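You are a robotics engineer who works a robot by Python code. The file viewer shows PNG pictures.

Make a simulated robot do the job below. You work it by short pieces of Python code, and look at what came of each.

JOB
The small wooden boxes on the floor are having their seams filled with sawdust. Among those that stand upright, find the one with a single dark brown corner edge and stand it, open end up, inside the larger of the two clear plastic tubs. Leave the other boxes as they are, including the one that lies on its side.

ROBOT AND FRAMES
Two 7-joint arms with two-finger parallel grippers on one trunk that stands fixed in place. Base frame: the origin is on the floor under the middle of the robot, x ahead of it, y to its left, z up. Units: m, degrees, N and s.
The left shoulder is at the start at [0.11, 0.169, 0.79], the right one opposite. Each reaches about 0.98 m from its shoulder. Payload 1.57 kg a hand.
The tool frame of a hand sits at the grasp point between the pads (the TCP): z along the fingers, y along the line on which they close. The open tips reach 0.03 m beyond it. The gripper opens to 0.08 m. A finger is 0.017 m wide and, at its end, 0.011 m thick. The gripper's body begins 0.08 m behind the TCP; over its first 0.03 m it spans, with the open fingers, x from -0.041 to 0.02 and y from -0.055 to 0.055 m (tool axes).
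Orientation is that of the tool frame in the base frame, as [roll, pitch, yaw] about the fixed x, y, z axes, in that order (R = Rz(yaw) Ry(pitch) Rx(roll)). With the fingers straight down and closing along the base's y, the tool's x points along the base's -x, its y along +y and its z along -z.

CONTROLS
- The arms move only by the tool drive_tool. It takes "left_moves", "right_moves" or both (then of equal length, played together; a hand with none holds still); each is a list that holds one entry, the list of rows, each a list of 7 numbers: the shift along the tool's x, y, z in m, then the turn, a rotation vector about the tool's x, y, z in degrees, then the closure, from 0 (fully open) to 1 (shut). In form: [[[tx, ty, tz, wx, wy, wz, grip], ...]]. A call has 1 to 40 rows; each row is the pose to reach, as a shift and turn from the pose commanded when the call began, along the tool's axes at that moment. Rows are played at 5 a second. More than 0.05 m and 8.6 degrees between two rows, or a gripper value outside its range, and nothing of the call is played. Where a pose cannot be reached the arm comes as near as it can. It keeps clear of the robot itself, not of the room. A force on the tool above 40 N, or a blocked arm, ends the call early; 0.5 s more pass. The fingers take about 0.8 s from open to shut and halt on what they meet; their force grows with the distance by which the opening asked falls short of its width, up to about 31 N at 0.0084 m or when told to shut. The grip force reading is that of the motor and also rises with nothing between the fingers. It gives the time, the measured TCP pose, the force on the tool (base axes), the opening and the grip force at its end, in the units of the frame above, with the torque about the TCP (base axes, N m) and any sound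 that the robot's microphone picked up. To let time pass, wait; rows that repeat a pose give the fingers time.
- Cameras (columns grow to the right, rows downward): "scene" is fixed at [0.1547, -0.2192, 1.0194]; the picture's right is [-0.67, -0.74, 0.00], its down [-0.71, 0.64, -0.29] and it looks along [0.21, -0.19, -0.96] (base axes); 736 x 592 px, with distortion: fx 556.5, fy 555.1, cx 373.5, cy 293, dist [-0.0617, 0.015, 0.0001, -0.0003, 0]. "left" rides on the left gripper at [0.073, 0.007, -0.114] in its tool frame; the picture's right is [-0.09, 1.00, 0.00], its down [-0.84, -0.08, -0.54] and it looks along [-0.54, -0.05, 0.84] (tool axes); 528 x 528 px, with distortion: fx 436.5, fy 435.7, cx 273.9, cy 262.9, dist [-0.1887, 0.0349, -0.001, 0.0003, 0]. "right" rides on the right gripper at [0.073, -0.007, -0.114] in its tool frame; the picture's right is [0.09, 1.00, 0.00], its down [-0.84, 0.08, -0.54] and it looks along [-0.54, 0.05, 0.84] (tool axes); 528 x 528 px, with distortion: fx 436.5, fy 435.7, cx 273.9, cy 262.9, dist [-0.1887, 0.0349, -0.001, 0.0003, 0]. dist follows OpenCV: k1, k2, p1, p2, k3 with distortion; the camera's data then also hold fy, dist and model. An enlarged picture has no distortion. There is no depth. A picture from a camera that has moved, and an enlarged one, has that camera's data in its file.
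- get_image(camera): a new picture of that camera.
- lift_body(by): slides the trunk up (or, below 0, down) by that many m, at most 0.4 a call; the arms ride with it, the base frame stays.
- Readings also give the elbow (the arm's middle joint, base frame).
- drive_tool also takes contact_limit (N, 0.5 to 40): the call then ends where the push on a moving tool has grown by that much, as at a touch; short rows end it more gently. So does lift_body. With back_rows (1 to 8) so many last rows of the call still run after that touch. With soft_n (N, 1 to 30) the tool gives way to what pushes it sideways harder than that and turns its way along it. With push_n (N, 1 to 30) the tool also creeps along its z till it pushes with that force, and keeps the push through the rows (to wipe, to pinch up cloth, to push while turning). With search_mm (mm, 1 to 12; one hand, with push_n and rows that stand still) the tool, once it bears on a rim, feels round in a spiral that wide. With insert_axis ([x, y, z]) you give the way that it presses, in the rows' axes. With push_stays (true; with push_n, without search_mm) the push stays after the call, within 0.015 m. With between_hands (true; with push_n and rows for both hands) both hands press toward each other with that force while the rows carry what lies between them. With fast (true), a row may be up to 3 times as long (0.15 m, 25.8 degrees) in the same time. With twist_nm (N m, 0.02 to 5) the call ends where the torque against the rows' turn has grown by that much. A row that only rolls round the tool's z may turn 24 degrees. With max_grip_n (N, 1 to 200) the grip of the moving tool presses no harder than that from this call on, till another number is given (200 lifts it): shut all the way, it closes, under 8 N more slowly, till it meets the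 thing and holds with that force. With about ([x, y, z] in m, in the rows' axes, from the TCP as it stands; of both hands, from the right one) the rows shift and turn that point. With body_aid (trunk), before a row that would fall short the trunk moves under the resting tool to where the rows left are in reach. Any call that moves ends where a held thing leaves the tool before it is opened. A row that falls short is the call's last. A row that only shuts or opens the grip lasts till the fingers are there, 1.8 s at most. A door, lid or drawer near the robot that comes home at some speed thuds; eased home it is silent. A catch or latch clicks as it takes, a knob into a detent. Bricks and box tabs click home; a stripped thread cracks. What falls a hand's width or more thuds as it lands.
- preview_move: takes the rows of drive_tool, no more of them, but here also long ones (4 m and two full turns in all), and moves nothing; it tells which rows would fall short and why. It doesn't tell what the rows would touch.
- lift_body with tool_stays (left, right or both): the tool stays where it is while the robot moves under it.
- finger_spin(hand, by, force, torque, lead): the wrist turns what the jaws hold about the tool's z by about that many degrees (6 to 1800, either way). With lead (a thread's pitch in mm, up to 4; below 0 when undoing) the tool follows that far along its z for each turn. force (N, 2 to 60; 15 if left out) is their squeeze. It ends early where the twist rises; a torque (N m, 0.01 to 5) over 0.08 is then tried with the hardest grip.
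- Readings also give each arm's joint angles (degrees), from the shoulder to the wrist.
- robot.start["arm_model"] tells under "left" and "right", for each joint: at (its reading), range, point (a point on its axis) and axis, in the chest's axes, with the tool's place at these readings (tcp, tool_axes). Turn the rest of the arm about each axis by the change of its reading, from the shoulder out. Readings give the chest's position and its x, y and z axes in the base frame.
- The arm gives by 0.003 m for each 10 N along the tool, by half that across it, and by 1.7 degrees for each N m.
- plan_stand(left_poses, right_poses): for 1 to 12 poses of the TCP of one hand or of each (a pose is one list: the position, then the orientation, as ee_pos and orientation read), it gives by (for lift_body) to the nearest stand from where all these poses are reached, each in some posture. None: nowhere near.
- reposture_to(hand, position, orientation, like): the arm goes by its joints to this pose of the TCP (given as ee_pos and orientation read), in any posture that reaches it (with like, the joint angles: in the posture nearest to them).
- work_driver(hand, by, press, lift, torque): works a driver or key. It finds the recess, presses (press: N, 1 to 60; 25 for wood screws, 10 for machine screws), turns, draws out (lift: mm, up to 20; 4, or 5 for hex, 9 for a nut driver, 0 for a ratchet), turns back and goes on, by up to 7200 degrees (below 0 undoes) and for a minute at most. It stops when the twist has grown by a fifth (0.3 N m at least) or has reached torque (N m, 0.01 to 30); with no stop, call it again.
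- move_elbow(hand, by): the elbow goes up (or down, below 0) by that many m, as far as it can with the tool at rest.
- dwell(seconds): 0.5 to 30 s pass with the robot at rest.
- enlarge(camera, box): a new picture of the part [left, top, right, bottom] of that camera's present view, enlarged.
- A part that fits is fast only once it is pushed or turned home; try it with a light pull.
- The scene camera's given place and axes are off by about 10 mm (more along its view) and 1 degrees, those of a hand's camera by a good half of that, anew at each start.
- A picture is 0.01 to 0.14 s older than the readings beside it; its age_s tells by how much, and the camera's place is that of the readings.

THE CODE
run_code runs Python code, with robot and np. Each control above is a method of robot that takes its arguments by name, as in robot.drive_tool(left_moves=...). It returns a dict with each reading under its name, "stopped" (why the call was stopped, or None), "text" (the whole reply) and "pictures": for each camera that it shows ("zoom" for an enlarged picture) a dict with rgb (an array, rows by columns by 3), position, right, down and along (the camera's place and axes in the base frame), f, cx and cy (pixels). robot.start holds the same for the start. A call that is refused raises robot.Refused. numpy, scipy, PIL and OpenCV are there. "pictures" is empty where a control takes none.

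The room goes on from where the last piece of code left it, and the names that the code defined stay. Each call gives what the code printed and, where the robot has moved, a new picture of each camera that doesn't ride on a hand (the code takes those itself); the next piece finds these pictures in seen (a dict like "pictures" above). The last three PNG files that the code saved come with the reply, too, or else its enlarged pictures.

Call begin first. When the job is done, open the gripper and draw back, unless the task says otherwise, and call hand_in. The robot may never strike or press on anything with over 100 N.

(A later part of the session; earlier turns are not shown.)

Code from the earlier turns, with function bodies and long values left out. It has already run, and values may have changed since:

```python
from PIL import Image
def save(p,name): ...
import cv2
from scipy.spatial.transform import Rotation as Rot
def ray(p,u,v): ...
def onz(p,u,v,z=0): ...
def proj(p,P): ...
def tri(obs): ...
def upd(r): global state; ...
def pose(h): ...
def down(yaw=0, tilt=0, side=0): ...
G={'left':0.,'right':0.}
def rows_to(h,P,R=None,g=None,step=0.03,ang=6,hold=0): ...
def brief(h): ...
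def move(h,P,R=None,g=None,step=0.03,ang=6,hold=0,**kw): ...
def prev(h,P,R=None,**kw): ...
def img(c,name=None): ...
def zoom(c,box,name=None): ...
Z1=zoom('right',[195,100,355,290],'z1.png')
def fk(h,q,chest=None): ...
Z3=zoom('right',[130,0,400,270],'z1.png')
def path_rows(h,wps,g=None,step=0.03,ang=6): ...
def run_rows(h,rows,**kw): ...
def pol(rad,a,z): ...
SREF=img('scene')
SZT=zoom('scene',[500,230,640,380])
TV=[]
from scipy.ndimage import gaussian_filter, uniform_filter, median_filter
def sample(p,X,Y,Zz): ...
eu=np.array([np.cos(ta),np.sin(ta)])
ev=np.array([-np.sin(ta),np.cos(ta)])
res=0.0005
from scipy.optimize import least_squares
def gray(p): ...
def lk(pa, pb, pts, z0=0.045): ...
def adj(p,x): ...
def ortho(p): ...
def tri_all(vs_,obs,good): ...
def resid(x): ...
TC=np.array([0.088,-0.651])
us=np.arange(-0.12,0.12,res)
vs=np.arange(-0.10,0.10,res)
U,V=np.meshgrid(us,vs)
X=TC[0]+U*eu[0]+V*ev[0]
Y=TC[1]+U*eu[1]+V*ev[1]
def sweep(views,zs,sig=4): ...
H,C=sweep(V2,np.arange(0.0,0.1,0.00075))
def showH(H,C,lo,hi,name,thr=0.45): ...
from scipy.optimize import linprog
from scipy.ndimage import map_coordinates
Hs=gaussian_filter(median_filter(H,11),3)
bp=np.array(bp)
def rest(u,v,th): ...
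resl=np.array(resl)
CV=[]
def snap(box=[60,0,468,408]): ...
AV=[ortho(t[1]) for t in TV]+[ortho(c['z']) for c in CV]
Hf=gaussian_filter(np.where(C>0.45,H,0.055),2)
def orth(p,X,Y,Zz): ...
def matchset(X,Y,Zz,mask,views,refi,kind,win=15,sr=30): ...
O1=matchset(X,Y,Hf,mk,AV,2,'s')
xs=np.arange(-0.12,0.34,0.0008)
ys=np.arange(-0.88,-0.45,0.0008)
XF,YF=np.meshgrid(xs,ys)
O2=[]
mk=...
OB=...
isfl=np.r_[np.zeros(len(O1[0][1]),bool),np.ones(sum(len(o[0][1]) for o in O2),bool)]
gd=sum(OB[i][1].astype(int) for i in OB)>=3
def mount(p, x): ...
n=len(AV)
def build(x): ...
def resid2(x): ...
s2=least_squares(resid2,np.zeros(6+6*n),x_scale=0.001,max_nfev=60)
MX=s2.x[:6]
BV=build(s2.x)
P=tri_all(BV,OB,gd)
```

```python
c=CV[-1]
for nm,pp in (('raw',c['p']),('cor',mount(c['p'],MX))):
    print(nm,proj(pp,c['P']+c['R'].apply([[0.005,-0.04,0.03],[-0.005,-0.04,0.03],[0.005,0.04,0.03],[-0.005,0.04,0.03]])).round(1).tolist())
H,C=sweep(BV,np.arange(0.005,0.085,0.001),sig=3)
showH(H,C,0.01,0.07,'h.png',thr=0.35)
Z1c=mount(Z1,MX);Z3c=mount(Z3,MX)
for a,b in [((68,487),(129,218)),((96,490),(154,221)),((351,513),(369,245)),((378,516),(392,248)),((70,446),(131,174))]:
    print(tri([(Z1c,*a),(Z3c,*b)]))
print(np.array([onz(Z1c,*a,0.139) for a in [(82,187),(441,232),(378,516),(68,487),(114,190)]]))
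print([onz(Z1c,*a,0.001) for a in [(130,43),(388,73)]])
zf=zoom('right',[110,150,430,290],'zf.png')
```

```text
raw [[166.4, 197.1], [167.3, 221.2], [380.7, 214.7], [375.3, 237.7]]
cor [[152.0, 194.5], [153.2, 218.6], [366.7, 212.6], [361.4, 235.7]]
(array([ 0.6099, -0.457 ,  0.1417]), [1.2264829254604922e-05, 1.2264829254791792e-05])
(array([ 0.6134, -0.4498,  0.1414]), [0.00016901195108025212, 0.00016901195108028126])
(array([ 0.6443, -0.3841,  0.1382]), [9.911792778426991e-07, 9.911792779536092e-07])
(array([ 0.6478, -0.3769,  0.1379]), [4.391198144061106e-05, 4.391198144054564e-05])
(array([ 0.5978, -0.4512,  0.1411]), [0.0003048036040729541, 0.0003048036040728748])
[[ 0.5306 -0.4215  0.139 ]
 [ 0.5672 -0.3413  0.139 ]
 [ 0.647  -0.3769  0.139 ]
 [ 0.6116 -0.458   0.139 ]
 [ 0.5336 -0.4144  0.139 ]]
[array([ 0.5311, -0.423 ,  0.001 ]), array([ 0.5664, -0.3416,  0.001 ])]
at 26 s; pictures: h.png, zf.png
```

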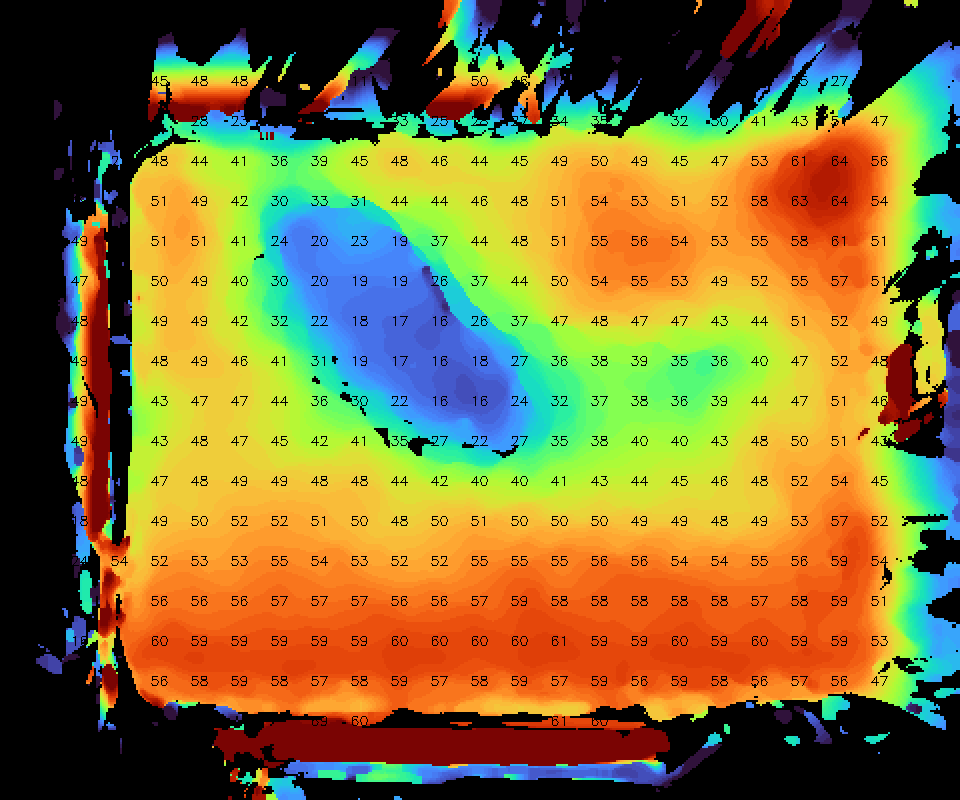

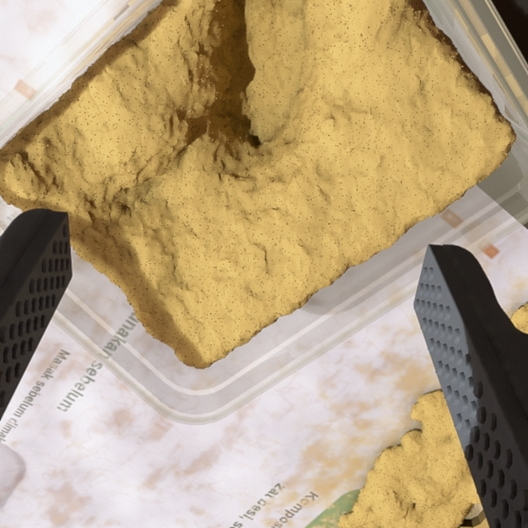

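```python
Hs=gaussian_filter(median_filter(H,11),3)
def rest(u,v,th):
    c,s_=np.cos(np.radians(th)),np.sin(np.radians(th))
    du=bp[:,0]*c-bp[:,1]*s_;dv=bp[:,0]*s_+bp[:,1]*c
    if (u+du).max()>0.09 or (u+du).min()<-0.083 or (v+dv).max()>0.068 or (v+dv).min()<-0.063: return None
    h=map_coordinates(Hs,[(v+dv-vs[0])/res,(u+du-us[0])/res],order=1)-bp[:,2]
    out=[]
    for cx,cy in ((0,0),(0.008,0),(-0.008,0),(0,0.008),(0,-0.008)):
        out.append(linprog([1,cx,cy],A_ub=-np.c_[np.ones(len(h)),du,dv],b_ub=-h,bounds=[(None,None)]*3).x)
    out=np.array(out); tl=np.degrees(np.arctan(np.hypot(out[:,1],out[:,2])))
    return out[0,0],tl[0],tl.max(),np.degrees(out[0,1:])
for th in (-5,0,5):
    print(th)
    for v in np.arange(-0.018,0.007,0.003):
        print('%.3f'%v,' '.join('%d:%s'%(round(u*1000),'%.1f'%o[2] if o else ' - ') for u in np.arange(-0.039,-0.017,0.003) for o in [rest(u,v,th)]))
BC=np.array([0.589,-0.3995]);BY=-23.8
fw=np.array([np.cos(np.radians(BY)),np.sin(np.radians(BY))]);lf=np.array([-fw[1],fw[0]])
GP=BC-0.0402*lf;print(GP)
wps=[(pol(0.50,-89,0.26),down(-24)),(pol(0.52,-67,0.26),down(-24)),(pol(0.53,-45,0.26),down(-24)),(np.r_[GP,0.24],down(BY))]
rows=path_rows('right',wps,g=0.45);print(len(rows))
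t=robot.preview_move(right_moves=[rows])['text'];print(t)
if 'every row' in t:
    run_rows('right',rows+[rows[-1]]*2)
    A1=snap([130,0,430,300]);save(A1['p'],'a.png');save(A1['z'],'az.png')
```

```text
-5
-0.018 -39: -  -36: -  -33: -  -30: -  -27: -  -24: -  -21: -  -18: - 
-0.015 -39: -  -36:4.0 -33:3.5 -30:3.0 -27:2.1 -24:2.2 -21:4.7 -18:7.1
-0.012 -39: -  -36:4.1 -33:3.7 -30:3.2 -27:2.4 -24:2.5 -21:4.9 -18:7.0
-0.009 -39: -  -36:4.8 -33:4.3 -30:3.6 -27:2.7 -24:2.6 -21:4.9 -18:7.4
-0.006 -39: -  -36:5.4 -33:4.9 -30:4.3 -27:3.1 -24:3.0 -21:5.1 -18:8.2
-0.003 -39: -  -36:6.4 -33:5.6 -30:4.9 -27:4.0 -24:3.5 -21:5.5 -18:9.0
-0.000 -39: -  -36:7.4 -33:6.6 -30:5.6 -27:4.7 -24:4.4 -21:6.2 -18:9.5
0.003 -39: -  -36:8.6 -33:7.9 -30:6.7 -27:5.6 -24:5.3 -21:6.9 -18:9.8
0.006 -39: -  -36:9.6 -33:9.0 -30:8.0 -27:6.7 -24:6.0 -21:7.4 -18:10.1
0
-0.018 -39:4.0 -36:3.5 -33:3.2 -30:1.7 -27:1.4 -24:3.9 -21:6.7 -18:9.4
-0.015 -39:4.0 -36:3.6 -33:3.1 -30:2.0 -27:1.3 -24:4.2 -21:6.9 -18:9.6
-0.012 -39:4.6 -36:4.1 -33:3.4 -30:2.4 -27:1.7 -24:4.6 -21:7.2 -18:9.8
-0.009 -39:5.2 -36:4.7 -33:4.1 -30:3.0 -27:2.3 -24:5.0 -21:7.4 -18:10.2
-0.006 -39:6.2 -36:5.5 -33:4.8 -30:3.9 -27:2.7 -24:5.2 -21:7.7 -18:10.9
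-0.003 -39:7.4 -36:6.5 -33:5.5 -30:4.6 -27:3.6 -24:5.6 -21:8.4 -18:11.5
-0.000 -39:8.5 -36:8.0 -33:6.9 -30:5.9 -27:4.9 -24:5.9 -21:9.2 -18:12.0
0.003 -39:9.4 -36:9.1 -33:8.2 -30:6.8 -27:5.9 -24:6.3 -21:9.7 -18:12.2
0.006 -39:10.6 -36:10.2 -33:9.5 -30:8.0 -27:6.7 -24:6.9 -21:10.0 -18:12.6
5
-0.018 -39: -  -36: -  -33: -  -30: -  -27: -  -24: -  -21: -  -18: - 
-0.015 -39: -  -36:3.4 -33:2.1 -30:1.2 -27:3.8 -24:6.5 -21:9.7 -18:12.1
-0.012 -39: -  -36:4.0 -33:3.0 -30:1.9 -27:4.0 -24:7.0 -21:9.9 -18:12.4
-0.009 -39: -  -36:4.4 -33:3.5 -30:2.6 -27:4.2 -24:7.5 -21:10.2 -18:13.1
-0.006 -39: -  -36:5.2 -33:4.2 -30:3.5 -27:4.6 -24:7.9 -21:10.6 -18:14.2
-0.003 -39: -  -36:6.2 -33:5.3 -30:4.9 -27:5.1 -24:8.2 -21:11.4 -18:15.3
-0.000 -39: -  -36:7.5 -33:6.3 -30:5.7 -27:5.8 -24:8.9 -21:12.0 -18:15.3
0.003 -39: -  -36:9.1 -33:7.5 -30:6.5 -27:6.4 -24:9.6 -21:12.2 -18:15.4
0.006 -39: -  -36:10.5 -33:9.0 -30:7.5 -27:7.0 -24:10.0 -21:12.1 -18:15.7
[ 0.5728 -0.4363]
23
every row is in reach
t=31.2 pos=[0.5764, -0.4305, 0.2371] ori=[-179.9, -0.1, 155.9] F=[-0.4, 0.4, 0.6] T=[0.0, -0.03, -0.02] gap=0.044 gf=0.0 q=[-10.4, 17.2, 27.9, 9.3, 31.6, -33.8, -7.8] elbow=[0.4069, -0.3246, 0.5029] stopped=None
    ["right joints allow a turn about the tool's z of: [190.0, -170.0]"]
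at 31 s; pictures: scene, a.png, az.png
```

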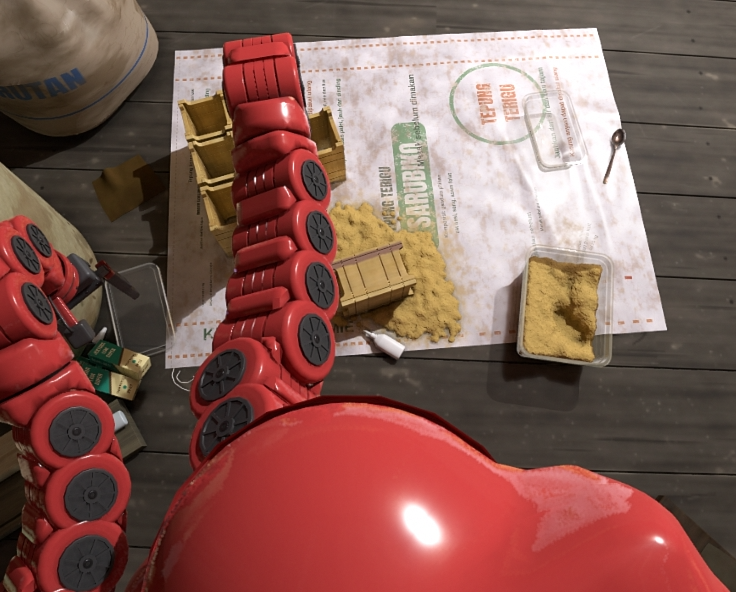

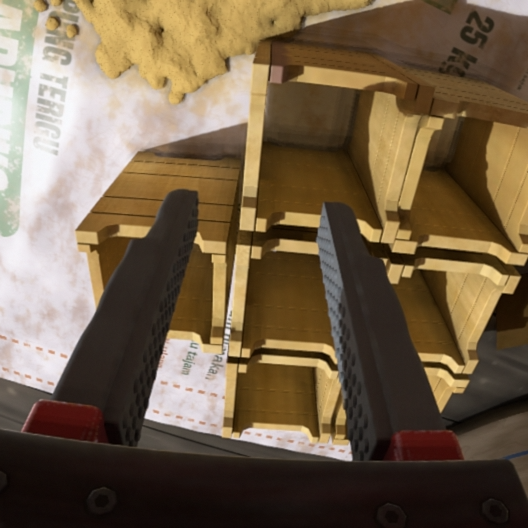

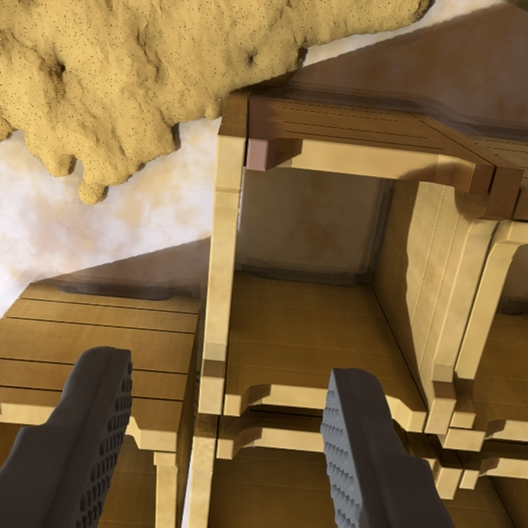

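```python
a=mount(A1['z'],MX)
for pa,pb in [((219,136),(82,187)),((198,413),(68,487)),((221,415),(96,490)),((451,446),(378,516))]:
    print(onz(a,*pa,0.1395),tri([(a,*pa),(Z1c,*pb)]))
move('right',np.r_[GP,0.185],down(BY),step=0.02,hold=2)
A2=snap([130,0,430,300]);a=mount(A2['z'],MX)
def draw(p,pts,name,col=(255,0,0)):
    im=p['rgb'].copy()
    for u,v in proj(p,pts): cv2.drawMarker(im,(int(round(u)),int(round(v))),col,cv2.MARKER_CROSS,12,1)
    Image.fromarray(im).save(name)
def corners(c,yaw,z,h=0.0441):
    f=np.array([np.cos(np.radians(yaw)),np.sin(np.radians(yaw))]);l=np.array([-f[1],f[0]])
    return np.array([np.r_[c+i*h*f+j*h*l,z] for i,j in((-1,-1),(-1,1),(1,1),(1,-1))])
draw(mount(A2['p'],MX),np.vstack([corners(BC,BY,0.1395),np.r_[GP,0.132]]),'a.png')
draw(a,np.vstack([corners(BC,BY,0.1395),np.r_[GP,0.132]]),'az.png')
```

```text
[ 0.5324 -0.4213  0.1395] (array([ 0.5325, -0.4222,  0.1345]), [0.0006622916513647459, 0.0006622916513646387])
[ 0.6135 -0.4588  0.1395] (array([ 0.6185, -0.4619,  0.1283]), [0.0005163892339309976, 0.0005163892339310941])
[ 0.6169 -0.4514  0.1395] (array([ 0.6211, -0.4539,  0.1299]), [0.0006584136507018522, 0.0006584136507016672])
[ 0.6557 -0.3766  0.1395] (array([ 0.6553, -0.3769,  0.1338]), [0.0036310759604062564, 0.003631075960406188])
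t=32.3 pos=[0.5707, -0.4386, 0.1877] ori=[-179.9, 0.1, 156.5] F=[0.3, -0.6, -0.6] T=[0.01, 0.01, -0.02] gap=0.044 gf=0.0 q=[-6.9, 17.6, 24.4, 6.9, 27.0, -30.2, -11.4] elbow=[0.4124, -0.3243, 0.4821] stopped=None
    ["right joints allow a turn about the tool's z of: [190.0, -160.0]"]
at 32 s; pictures: scene, a.png, az.png
```

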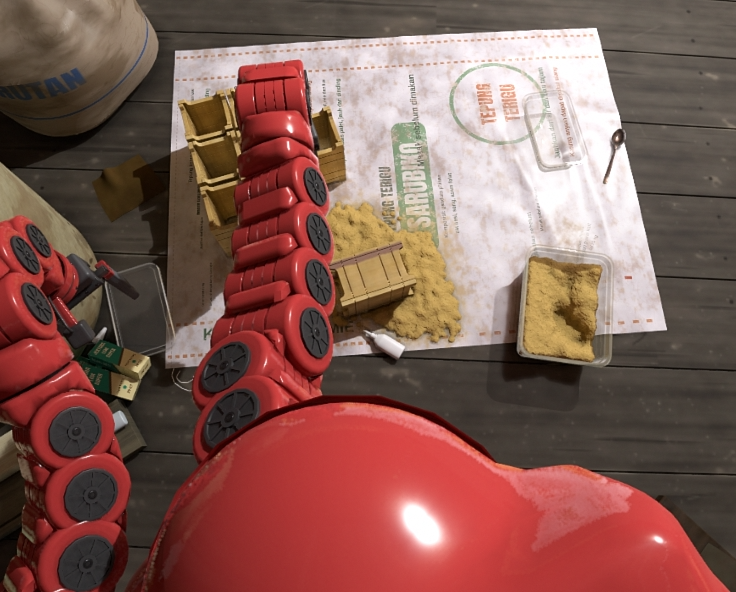

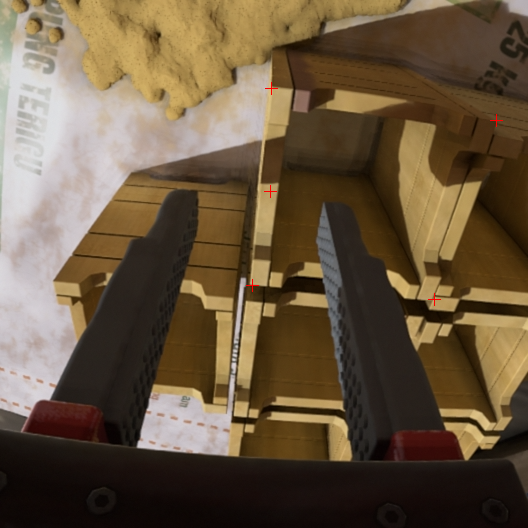

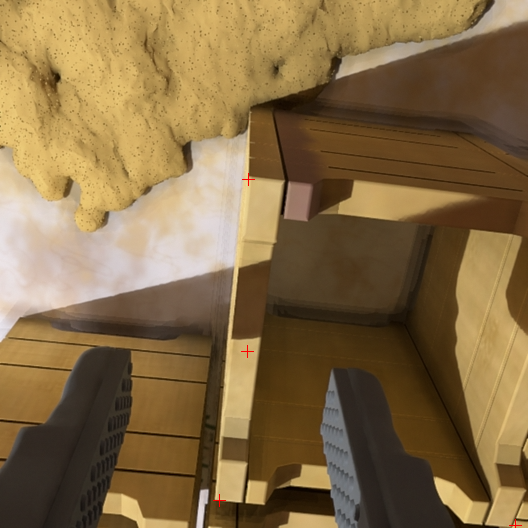

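```python
print(onz(a,249,179,0.1395),onz(a,217,501,0.1395),onz(a,283,181,0.1395),onz(a,243,503,0.1395))
GT=GP-0.0008*lf
move('right',np.r_[GT,0.112],down(BY),step=0.01,hold=2,contact_limit=5)
A3=snap([130,0,430,300]);a=mount(A3['z'],MX)
draw(mount(A3['p'],MX),np.vstack([corners(BC,BY,0.1395),corners(BC,BY,0.0),np.r_[GP,0.132]]),'a.png')
P,R=pose('right');print('off',(P[:2]-GP)@fw,(P[:2]-GP)@lf)
```

```text
[ 0.531  -0.4219  0.1395] [ 0.6117 -0.4582  0.1395] [ 0.5337 -0.4148  0.1395] [ 0.6147 -0.4512  0.1395]
t=36.0 pos=[0.5699, -0.4378, 0.1094] ori=[-179.8, 0.0, 156.0] F=[-0.6, 0.5, -0.4] T=[0.02, 0.04, 0.02] gap=0.044 gf=0.0 q=[12.6, 20.9, 10.7, 0.8, 10.2, -22.6, -11.6] elbow=[0.4352, -0.3389, 0.4638] stopped=None
    ["right joints allow a turn about the tool's z of: [180.0, -170.0]"]
off -0.00201994480563514 -0.0025506704389789267
at 36 s; pictures: scene, a.png
```

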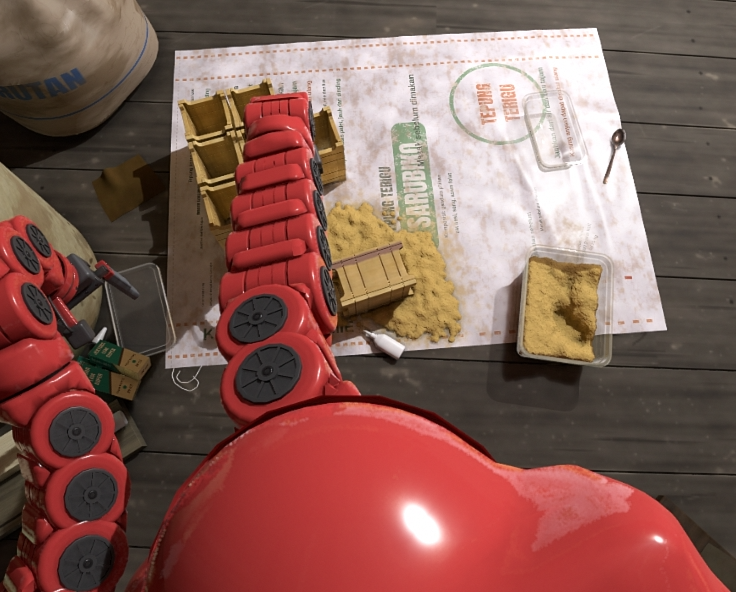

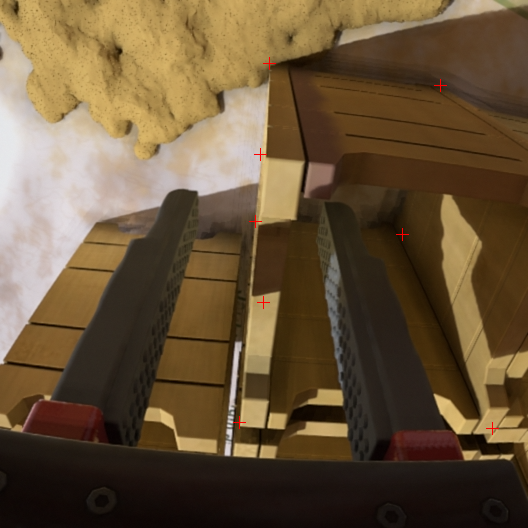

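```python
def nudge(h,d,g=None,n=1,hold=1,w=(0,0,0),**kw):
    p0,R0=pose(h); dd=R0.inv().apply(d); ww=R0.inv().apply(w)
    if g is None:g=G[h]
    rows=[list(map(float,np.r_[dd*i/n,ww*i/n,g])) for i in range(1,n+1)]
    return run_rows(h,rows+[rows[-1]]*hold,**kw)
nudge('right',np.r_[0.0023*fw+0.0022*lf,0.001],g=0.45)
nudge('right',[0,0,0],g=0.76,hold=2)
A4=snap([130,100,430,400]);save(A4['z'],'az.png')
P,R=pose('right');print('off',(P[:2]-GP)@fw,(P[:2]-GP)@lf)
```

```text
t=36.7 pos=[0.5742, -0.4364, 0.1107] ori=[-179.9, 0.0, 156.0] F=[-0.2, 0.6, 0.6] T=[0.02, -0.01, -0.01] gap=0.044 gf=0.0 q=[14.4, 21.2, 9.4, 0.7, 8.9, -22.6, -10.8] elbow=[0.4365, -0.341, 0.4655] stopped=None
    ["right joints allow a turn about the tool's z of: [180.0, -170.0]"]
t=38.6 pos=[0.5741, -0.4361, 0.1107] ori=[-179.9, -0.1, 156.0] F=[-0.4, -0.4, -0.2] T=[-0.04, 0.01, 0.02] gap=0.0191 gf=0.1 q=[14.7, 21.2, 9.3, 0.7, 8.7, -22.6, -10.7] elbow=[0.4365, -0.341, 0.4655] stopped=None
    ["right joints allow a turn about the tool's z of: [180.0, -170.0]"]
off 0.0011368587955351316 0.000699651241045883
at 39 s; pictures: scene, az.png
```

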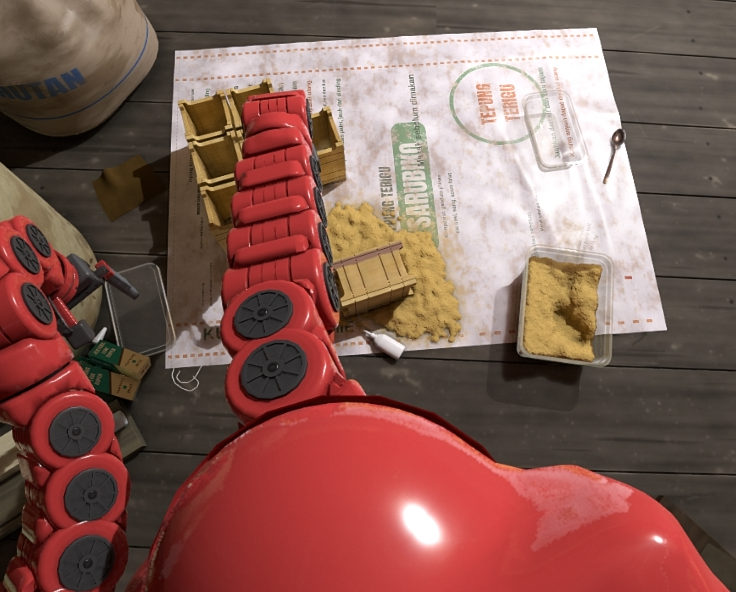

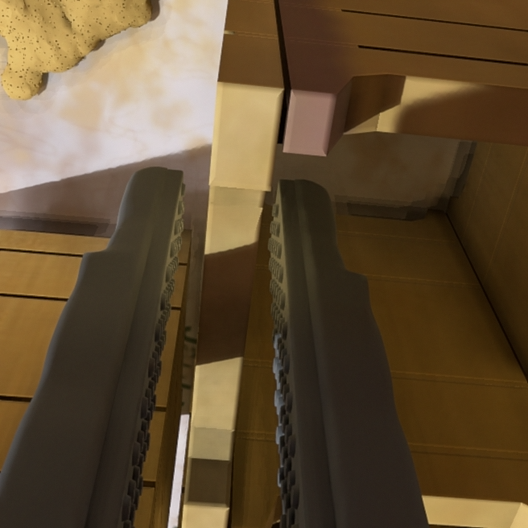

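```python
nudge('right',[0,0,0],g=1.0,hold=5,max_grip_n=26)
A5=snap([130,100,430,400]);save(A5['p'],'a5.png')
nudge('right',np.r_[-0.001*fw-0.0015*lf,0.02],n=4,hold=3,contact_limit=8)
A6=snap([130,100,430,400]);save(A6['p'],'a6.png')
```

```text
t=40.6 pos=[0.5731, -0.4359, 0.1123] ori=[-180.0, -0.2, 156.0] F=[-0.6, 0.5, 0.0] T=[-0.01, 0.01, 0.02] gap=0.0077 gf=25.9 q=[13.9, 21.2, 9.8, 0.7, 9.2, -22.6, -11.0] elbow=[0.4385, -0.3381, 0.4649] stopped=None
    ["right joints allow a turn about the tool's z of: [180.0, -170.0]"]
t=42.4 pos=[0.572, -0.4376, 0.1327] ori=[-179.9, -0.2, 156.0] F=[0.0, -0.6, -1.6] T=[-0.09, 0.04, 0.02] gap=0.0077 gf=25.6 q=[3.7, 21.6, 16.2, 0.2, 14.0, -23.3, -14.5] elbow=[0.4394, -0.3316, 0.4801] stopped=None
    ["right joints allow a turn about the tool's z of: [180.0, -160.0]"]
at 42 s; pictures: scene, a5.png, a6.png
```

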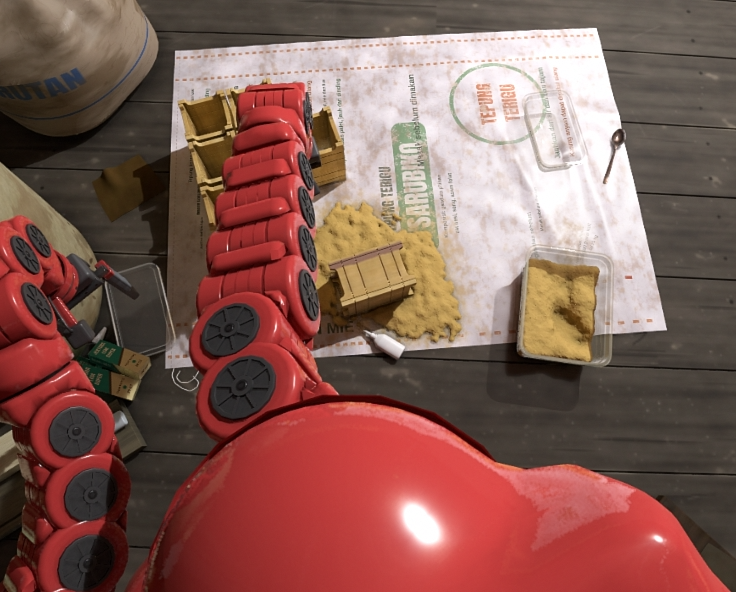

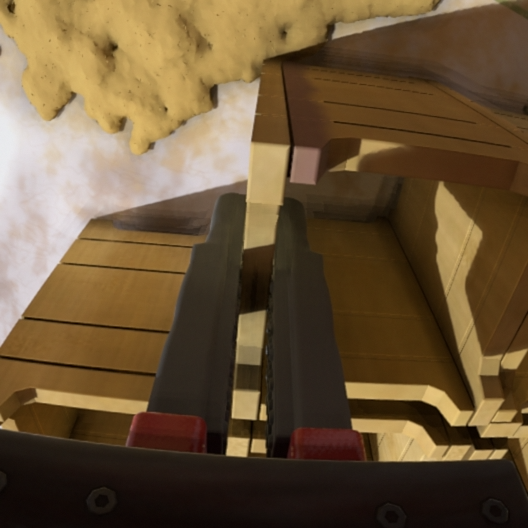

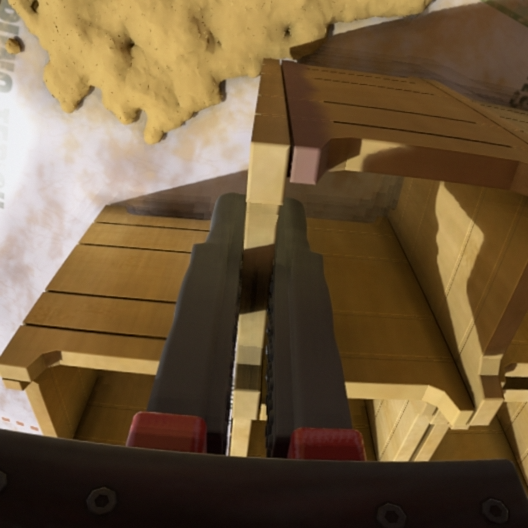

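```python
z=zoom('scene',[500,230,640,380])
Image.fromarray(np.hstack([SZT['rgb'],z['rgb']])).save('cmp.png')
s=img('scene')
Image.fromarray(cv2.resize(np.hstack([SREF['rgb'][230:380,500:640],seen['scene']['rgb'][230:380,500:640],s['rgb'][230:380,500:640]]),None,fx=3,fy=3,interpolation=cv2.INTER_CUBIC)).save('cmp2.png')
```

```text
at 42 s; pictures: cmp.png, cmp2.png
```

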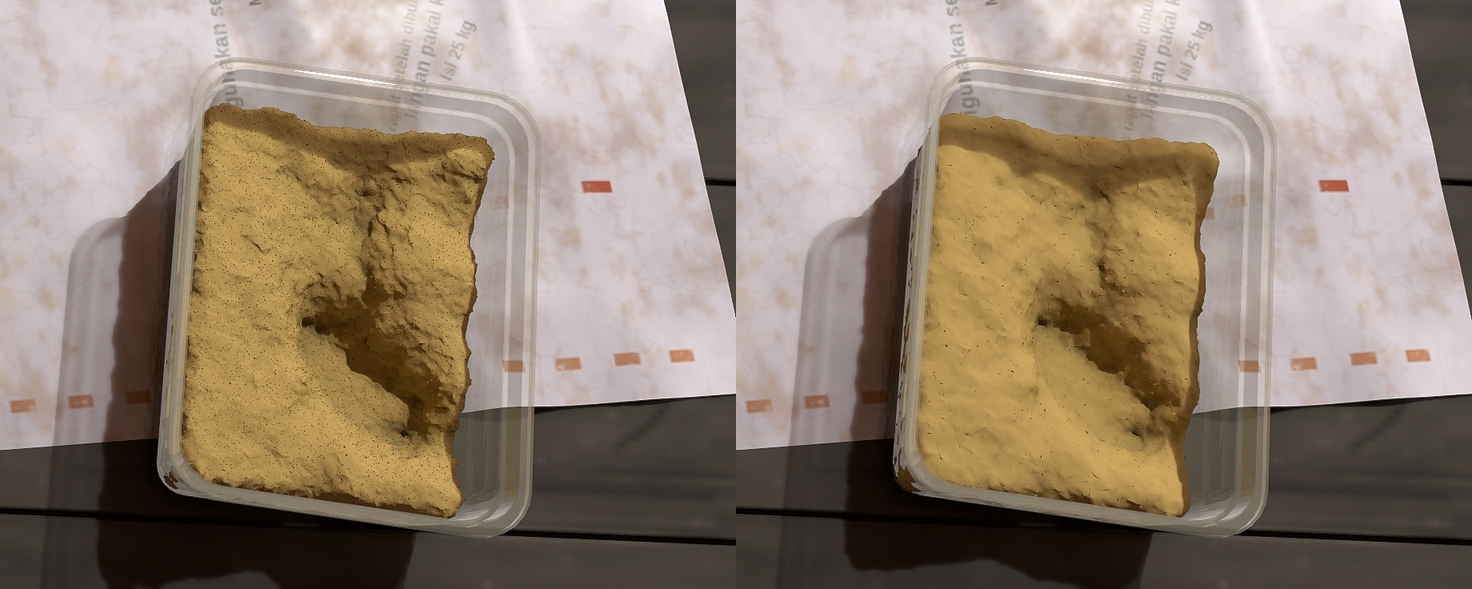

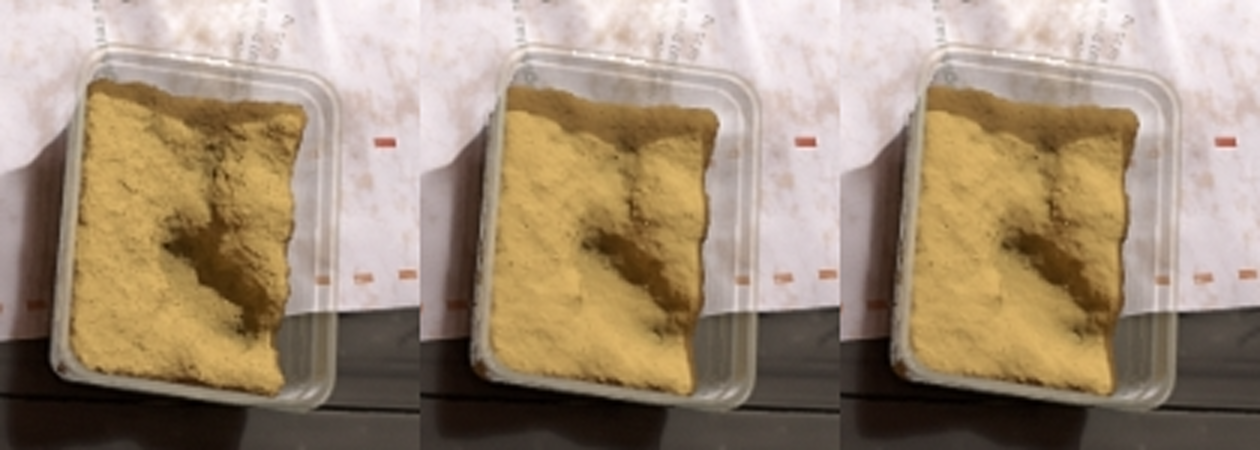

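```python
P,R=pose('right')
rows=path_rows('right',[(P+np.r_[-0.003*fw-0.003*lf,0.02],R),(P+np.r_[-0.006*fw-0.006*lf,0.15],R)],step=0.01)
t=robot.preview_move(right_moves=[rows])['text'];print(t)
if 'every row' in t:
    run_rows('right',rows+[rows[-1]]*2,contact_limit=6)
    A7=snap([130,100,430,400]);save(A7['p'],'a7.png')
```

```text
every row is in reach
t=49.5 pos=[0.5653, -0.442, 0.2818] ori=[-179.9, -0.2, 156.0] F=[0.1, 0.5, -1.5] T=[-0.08, 0.03, -0.01] gap=0.0077 gf=25.3 q=[-23.6, 25.9, 35.5, 0.5, 11.5, -29.3, -23.5] elbow=[0.433, -0.3014, 0.5831] stopped=None
    ["right joints allow a turn about the tool's z of: [190.0, -170.0]"]
at 50 s; pictures: scene, a7.png
```

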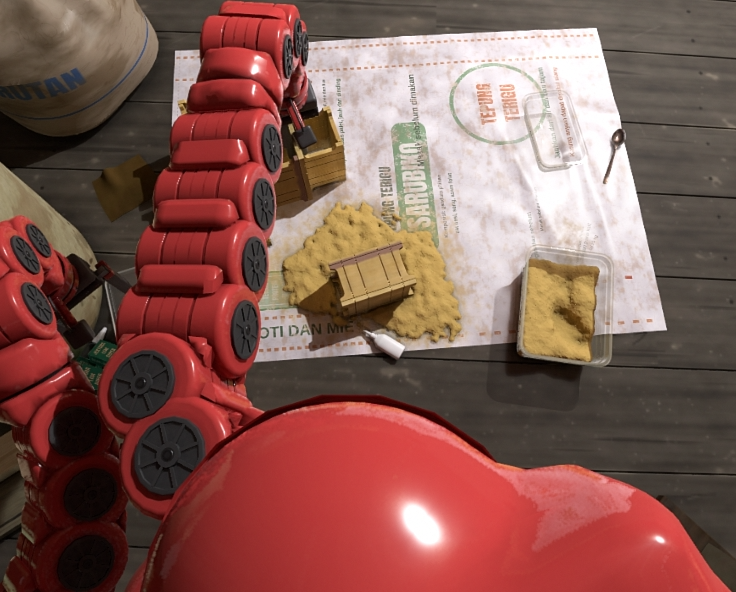

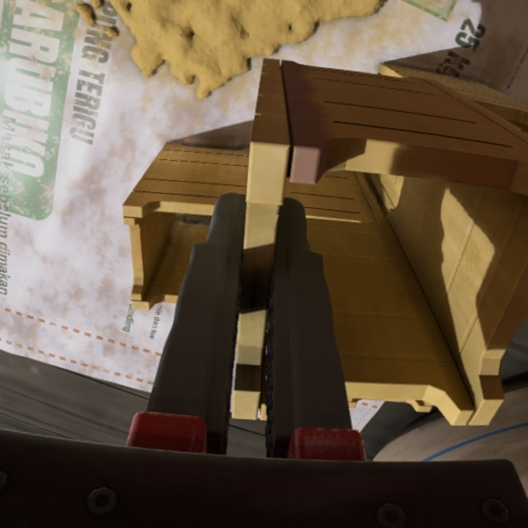

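```python
def tubp(u,v,z): return np.r_[TC+u*eu+v*ev,z]
wps=[(pol(0.53,-45,0.28),down(-30)),(pol(0.52,-62,0.275),down(-40)),(tubp(0.0,0.085,0.245),down(-51))]
rows=path_rows('right',wps,step=0.02,ang=4);print(len(rows))
t=robot.preview_move(right_moves=[rows])['text'];print(t)
if 'every row' in t:
    run_rows('right',rows+[rows[-1]]*2)
    B1=snap([0,0,300,300]);save(B1['p'],'b1.png')
    zoom('scene',[160,60,380,280],'sb.png')
```

```text
26
every row is in reach
t=56.2 pos=[0.154, -0.5993, 0.2412] ori=[179.6, -0.3, 129.2] F=[-0.7, 0.0, -1.3] T=[-0.08, 0.04, 0.0] gap=0.0077 gf=25.5 q=[60.0, 7.7, 33.4, 23.2, 68.4, -38.0, -6.3] elbow=[0.0453, -0.436, 0.4716] stopped=None
    ["right joints allow a turn about the tool's z of: [180.0, -160.0]"]
at 56 s; pictures: scene, b1.png, sb.png
```

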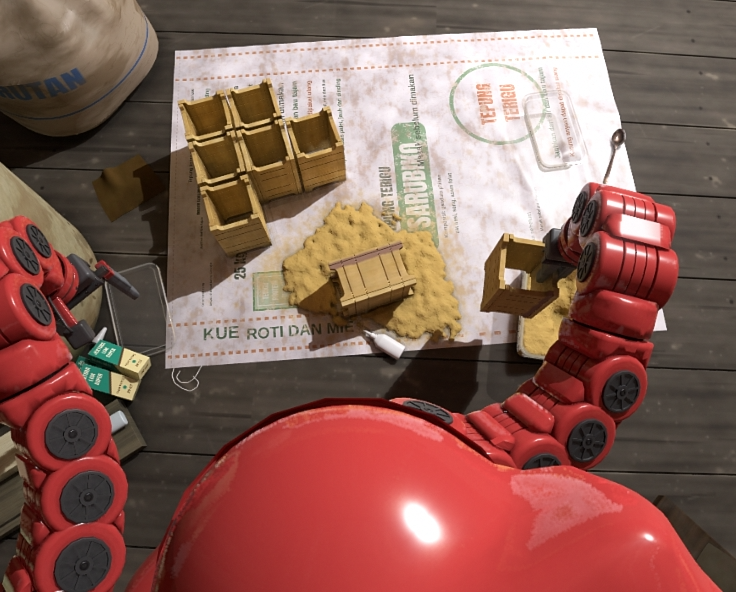

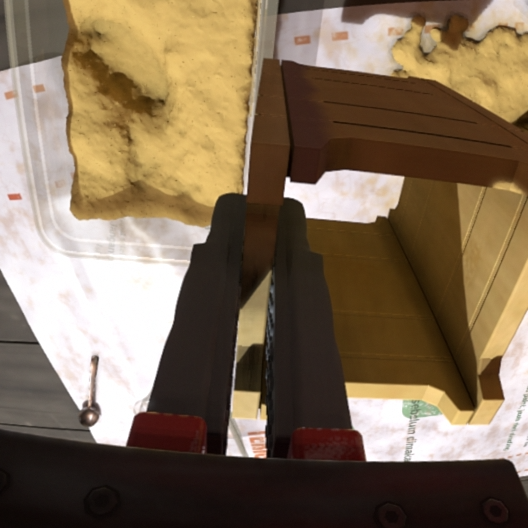

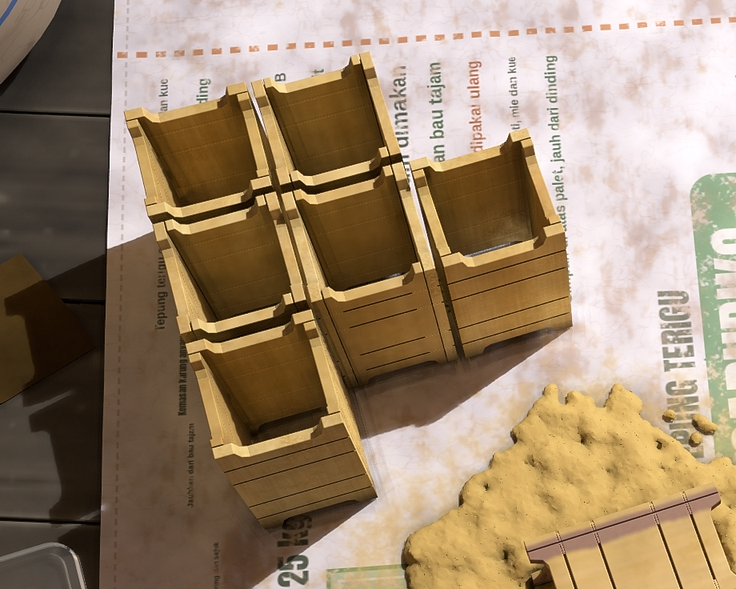

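```python
zoom('scene',[460,210,600,340],'held.png')
NV=[]
for u,v,z in ((-0.035,0.08,0.235),(-0.06,0.07,0.235),(-0.045,0.045,0.235),(-0.03,0.02,0.235)):
    rows=rows_to('right',tubp(u,v,z),down(-51),step=0.015,hold=2)
    t=robot.preview_move(right_moves=[rows])['text']
    if 'every row' not in t: print(t);continue
    run_rows('right',rows);NV.append(snap([20,0,290,270]))
Image.fromarray(np.hstack([c['z']['rgb'] for c in NV[:3]])).save('nv.png')
```

```text
t=57.3 pos=[0.1279, -0.5698, 0.2359] ori=[-179.9, 0.3, 129.2] F=[-0.1, -0.1, -2.5] T=[-0.05, 0.05, -0.05] gap=0.0077 gf=25.3 q=[70.8, 6.2, 32.0, 26.5, 70.0, -38.2, -4.2] elbow=[0.0137, -0.4107, 0.4635] stopped=None
    ["right joints allow a turn about the tool's z of: [170.0, -160.0]"]
t=58.2 pos=[0.105, -0.5607, 0.2343] ori=[-179.7, 0.1, 128.7] F=[-1.3, -0.4, -2.3] T=[-0.04, 0.04, -0.01] gap=0.0077 gf=25.8 q=[75.1, 5.8, 32.8, 27.3, 72.3, -37.9, -4.8] elbow=[-0.0021, -0.3964, 0.4644] stopped=None
    ["right joints allow a turn about the tool's z of: [170.0, -160.0]"]
t=59.1 pos=[0.0961, -0.5892, 0.2354] ori=[179.9, 0.0, 128.8] F=[-0.4, -0.2, -1.9] T=[-0.06, 0.09, 0.01] gap=0.0077 gf=25.5 q=[72.8, 7.3, 30.8, 24.9, 65.7, -38.7, -11.9] elbow=[0.0103, -0.4143, 0.4612] stopped=None
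    ["right joints allow a turn about the tool's z of: [180.0, -160.0]"]
t=60.0 pos=[0.0846, -0.6139, 0.2343] ori=[179.9, -0.1, 129.2] F=[-0.1, -0.3, -2.0] T=[-0.04, 0.09, 0.0] gap=0.0077 gf=24.9 q=[68.2, 8.4, 31.1, 22.1, 61.7, -38.1, -19.0] elbow=[0.0159, -0.4329, 0.4625] stopped=None
    ["right joints allow a turn about the tool's z of: [190.0, -150.0]"]
at 60 s; pictures: scene, held.png, nv.png
```

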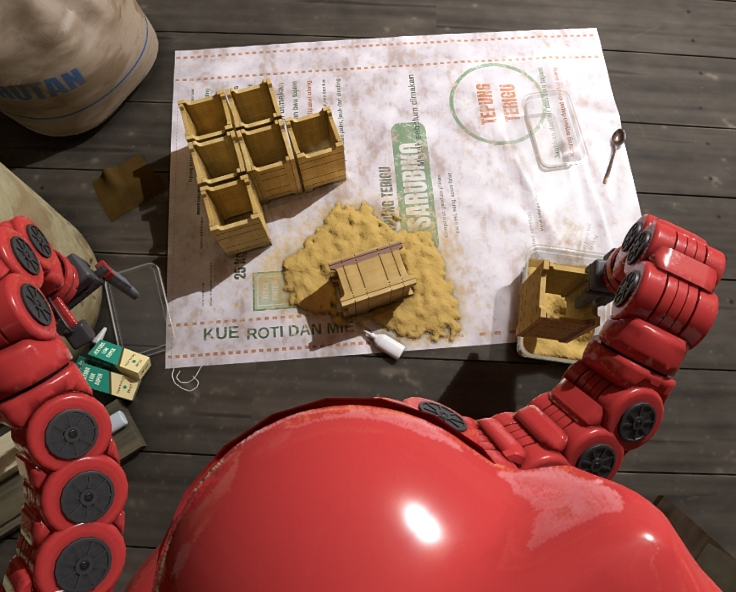

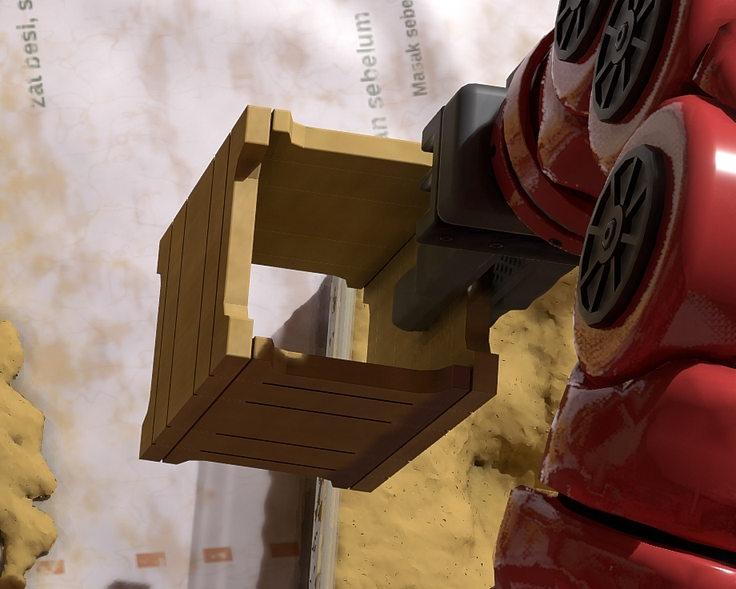

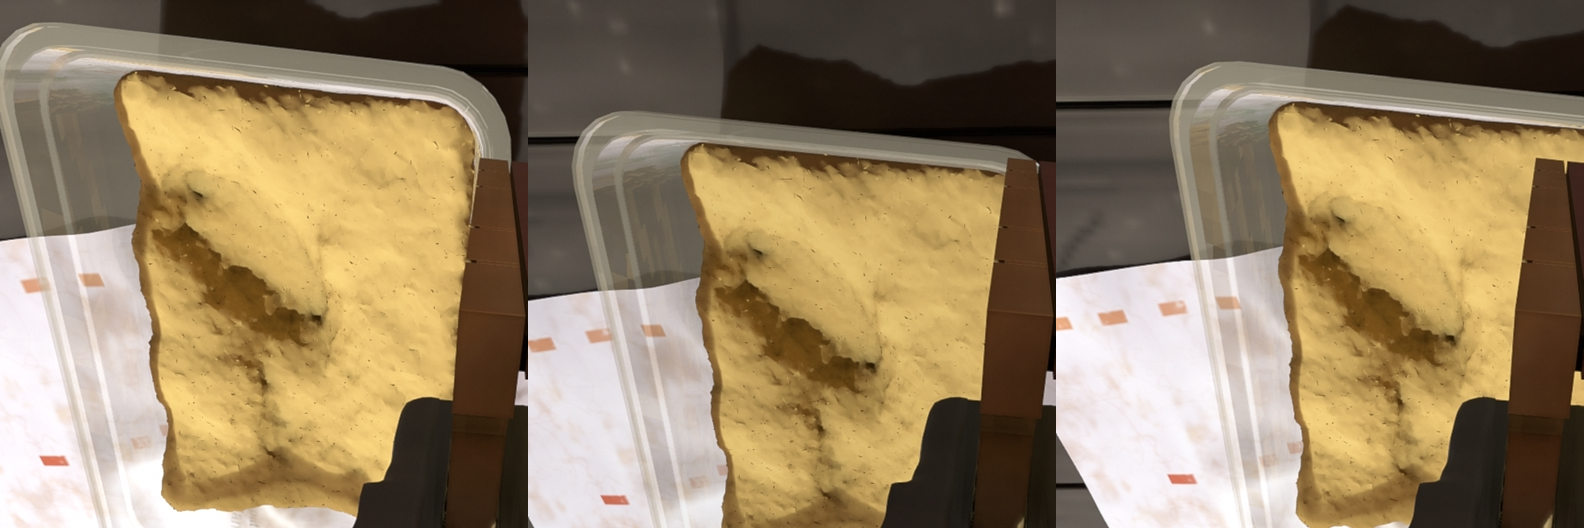

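```python
def masked(p):
    q=mount(p,MX); im=q['rgb'].copy()
    return q
nv=[mount(c['z'],MX) for c in NV]+[mount(B1['z'],MX)]
# blank the hand and the held box (fixed in the picture)
poly=np.array([[258,55],[528,55],[528,528],[130,528],[185,240],[208,190],[244,188]],float)
for q,c in zip(nv,NV+[B1]):
    Pw=[ray(c['p'],u,v) for u,v in poly]; uv=proj(c['z'],[o+d for o,d in Pw])
    im=q['rgb'].copy(); cv2.fillPoly(im,[uv.astype(np.int32)],(0,0,0)); q['rgb']=im
Hg=gaussian_filter(Hs,4)*0.82
mk=(abs(U)<0.075)&(abs(V)<0.056)
def orth(p,X,Y,Zz):
    c=sample(p,X,Y,Zz); g=np.log(c.mean(2)+10); g=cv2.GaussianBlur(g,(0,0),0.8)-cv2.GaussianBlur(g,(0,0),8)
    return np.clip(128+g*1200,0,255).astype(np.uint8),c
On=matchset(X,Y,Hg,mk,nv,0,'s',win=13,sr=20);On={i:o for i,o in enumerate(On)}
gn=sum(On[i][1].astype(int) for i in On)>=3;print([On[i][1].sum() for i in On],gn.sum())
def r3(x):
    vs_=[adj(nv[i],x[6*i:6*i+6]) for i in range(len(nv))];P=tri_all(vs_,On,gn)
    o=np.concatenate([((proj(p,P)-On[i][0][gn])*On[i][1][gn][:,None]).ravel()/0.4 for i,p in enumerate(vs_)]);o=np.sign(o)*np.sqrt(np.log1p(o*o))
    xx=x.reshape(-1,6);return np.r_[o,(xx[:,:3]/0.0006).ravel(),(xx[:,3:]/0.0012).ravel()]
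s3=least_squares(r3,np.zeros(6*len(nv)),x_scale=0.001,max_nfev=40);print(s3.x.reshape(-1,6))
nv2=[adj(nv[i],s3.x[6*i:6*i+6]) for i in range(len(nv))]
H2,C2=sweep(nv2,np.arange(0.003,0.075,0.001),sig=4)
showH(H2,C2,0.005,0.06,'h.png',thr=0.3)
Hs_old=Hs; Hs=gaussian_filter(median_filter(H2,15),3)
for th in (-5,0,5):
    print(th)
    for v in np.arange(-0.018,0.007,0.003):
        print('%.3f'%v,' '.join('%d:%s'%(round(u*1000),'%.1f'%o[2] if o else ' - ') for u in np.arange(-0.039,-0.017,0.003) for o in [rest(u,v,th)]))
print(rest(-0.029,-0.012,0))
```

```text
[np.int64(195), np.int64(155), np.int64(122), np.int64(83), np.int64(187)] 155
[[ 0.0002 -0.0002  0.     -0.0008  0.0002 -0.0002]
 [ 0.0003  0.0001  0.0002 -0.0004 -0.      0.0009]
 [ 0.0009  0.0006 -0.0002  0.0007 -0.0005  0.0009]
 [-0.0008 -0.0008 -0.0001 -0.0002  0.0003 -0.0014]
 [-0.0006  0.0003 -0.      0.0008  0.     -0.0001]]
-5
-0.018 -39: -  -36: -  -33: -  -30: -  -27: -  -24: -  -21: -  -18: - 
-0.015 -39: -  -36:3.5 -33:3.1 -30:2.3 -27:2.3 -24:3.0 -21:5.4 -18:7.8
-0.012 -39: -  -36:4.7 -33:3.3 -30:2.6 -27:2.5 -24:3.3 -21:5.1 -18:7.9
-0.009 -39: -  -36:3.7 -33:3.5 -30:2.9 -27:2.7 -24:3.3 -21:4.9 -18:8.0
-0.006 -39: -  -36:4.7 -33:4.3 -30:3.2 -27:2.7 -24:3.2 -21:5.0 -18:8.3
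-0.003 -39: -  -36:5.5 -33:4.5 -30:3.6 -27:3.0 -24:3.5 -21:5.2 -18:8.2
-0.000 -39: -  -36:6.7 -33:5.4 -30:4.2 -27:3.6 -24:3.5 -21:5.1 -18:8.0
0.003 -39: -  -36:8.2 -33:6.9 -30:5.6 -27:4.7 -24:4.0 -21:5.5 -18:8.2
0.006 -39: -  -36:9.8 -33:8.2 -30:6.9 -27:5.8 -24:5.0 -21:6.2 -18:8.7
0
-0.018 -39:3.1 -36:2.7 -33:1.3 -30:1.5 -27:2.5 -24:4.0 -21:7.4 -18:8.9
-0.015 -39:3.5 -36:2.9 -33:2.0 -30:1.6 -27:2.8 -24:4.6 -21:7.8 -18:9.2
-0.012 -39:3.8 -36:3.1 -33:2.0 -30:2.0 -27:2.8 -24:5.0 -21:8.1 -18:9.7
-0.009 -39:4.7 -36:4.0 -33:2.8 -30:2.2 -27:3.0 -24:5.1 -21:8.3 -18:10.5
-0.006 -39:5.5 -36:4.4 -33:3.3 -30:2.8 -27:3.2 -24:5.2 -21:8.4 -18:11.5
-0.003 -39:6.4 -36:5.0 -33:4.0 -30:3.6 -27:3.1 -24:5.3 -21:8.6 -18:11.9
-0.000 -39:7.7 -36:6.5 -33:5.4 -30:4.6 -27:3.9 -24:5.5 -21:8.5 -18:11.9
0.003 -39:9.5 -36:7.9 -33:7.0 -30:5.8 -27:4.7 -24:5.5 -21:8.3 -18:12.4
0.006 -39:10.6 -36:8.8 -33:7.7 -30:6.7 -27:5.3 -24:5.5 -21:8.4 -18:12.8
5
-0.018 -39: -  -36: -  -33: -  -30: -  -27: -  -24: -  -21: -  -18: - 
-0.015 -39: -  -36:1.4 -33:1.1 -30:2.0 -27:3.7 -24:7.7 -21:9.4 -18:11.3
-0.012 -39: -  -36:2.9 -33:2.0 -30:1.8 -27:4.2 -24:8.1 -21:9.8 -18:11.7
-0.009 -39: -  -36:3.2 -33:2.6 -30:2.2 -27:4.8 -24:8.4 -21:10.1 -18:12.1
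-0.006 -39: -  -36:3.7 -33:3.1 -30:2.8 -27:4.9 -24:8.3 -21:10.8 -18:13.4
-0.003 -39: -  -36:5.0 -33:4.2 -30:3.7 -27:4.9 -24:8.4 -21:11.8 -18:15.0
-0.000 -39: -  -36:6.8 -33:5.6 -30:4.7 -27:5.2 -24:8.6 -21:12.3 -18:16.0
0.003 -39: -  -36:7.7 -33:6.6 -30:5.4 -27:5.4 -24:8.6 -21:12.4 -18:16.9
0.006 -39: -  -36:8.9 -33:7.9 -30:6.7 -27:5.9 -24:8.2 -21:12.3 -18:17.3
(np.float64(0.042946284261842244), np.float64(2.2684533461633496), np.float64(2.2684533461633496), array([-0.4951,  2.215 ]))
at 60 s; pictures: h.png
```

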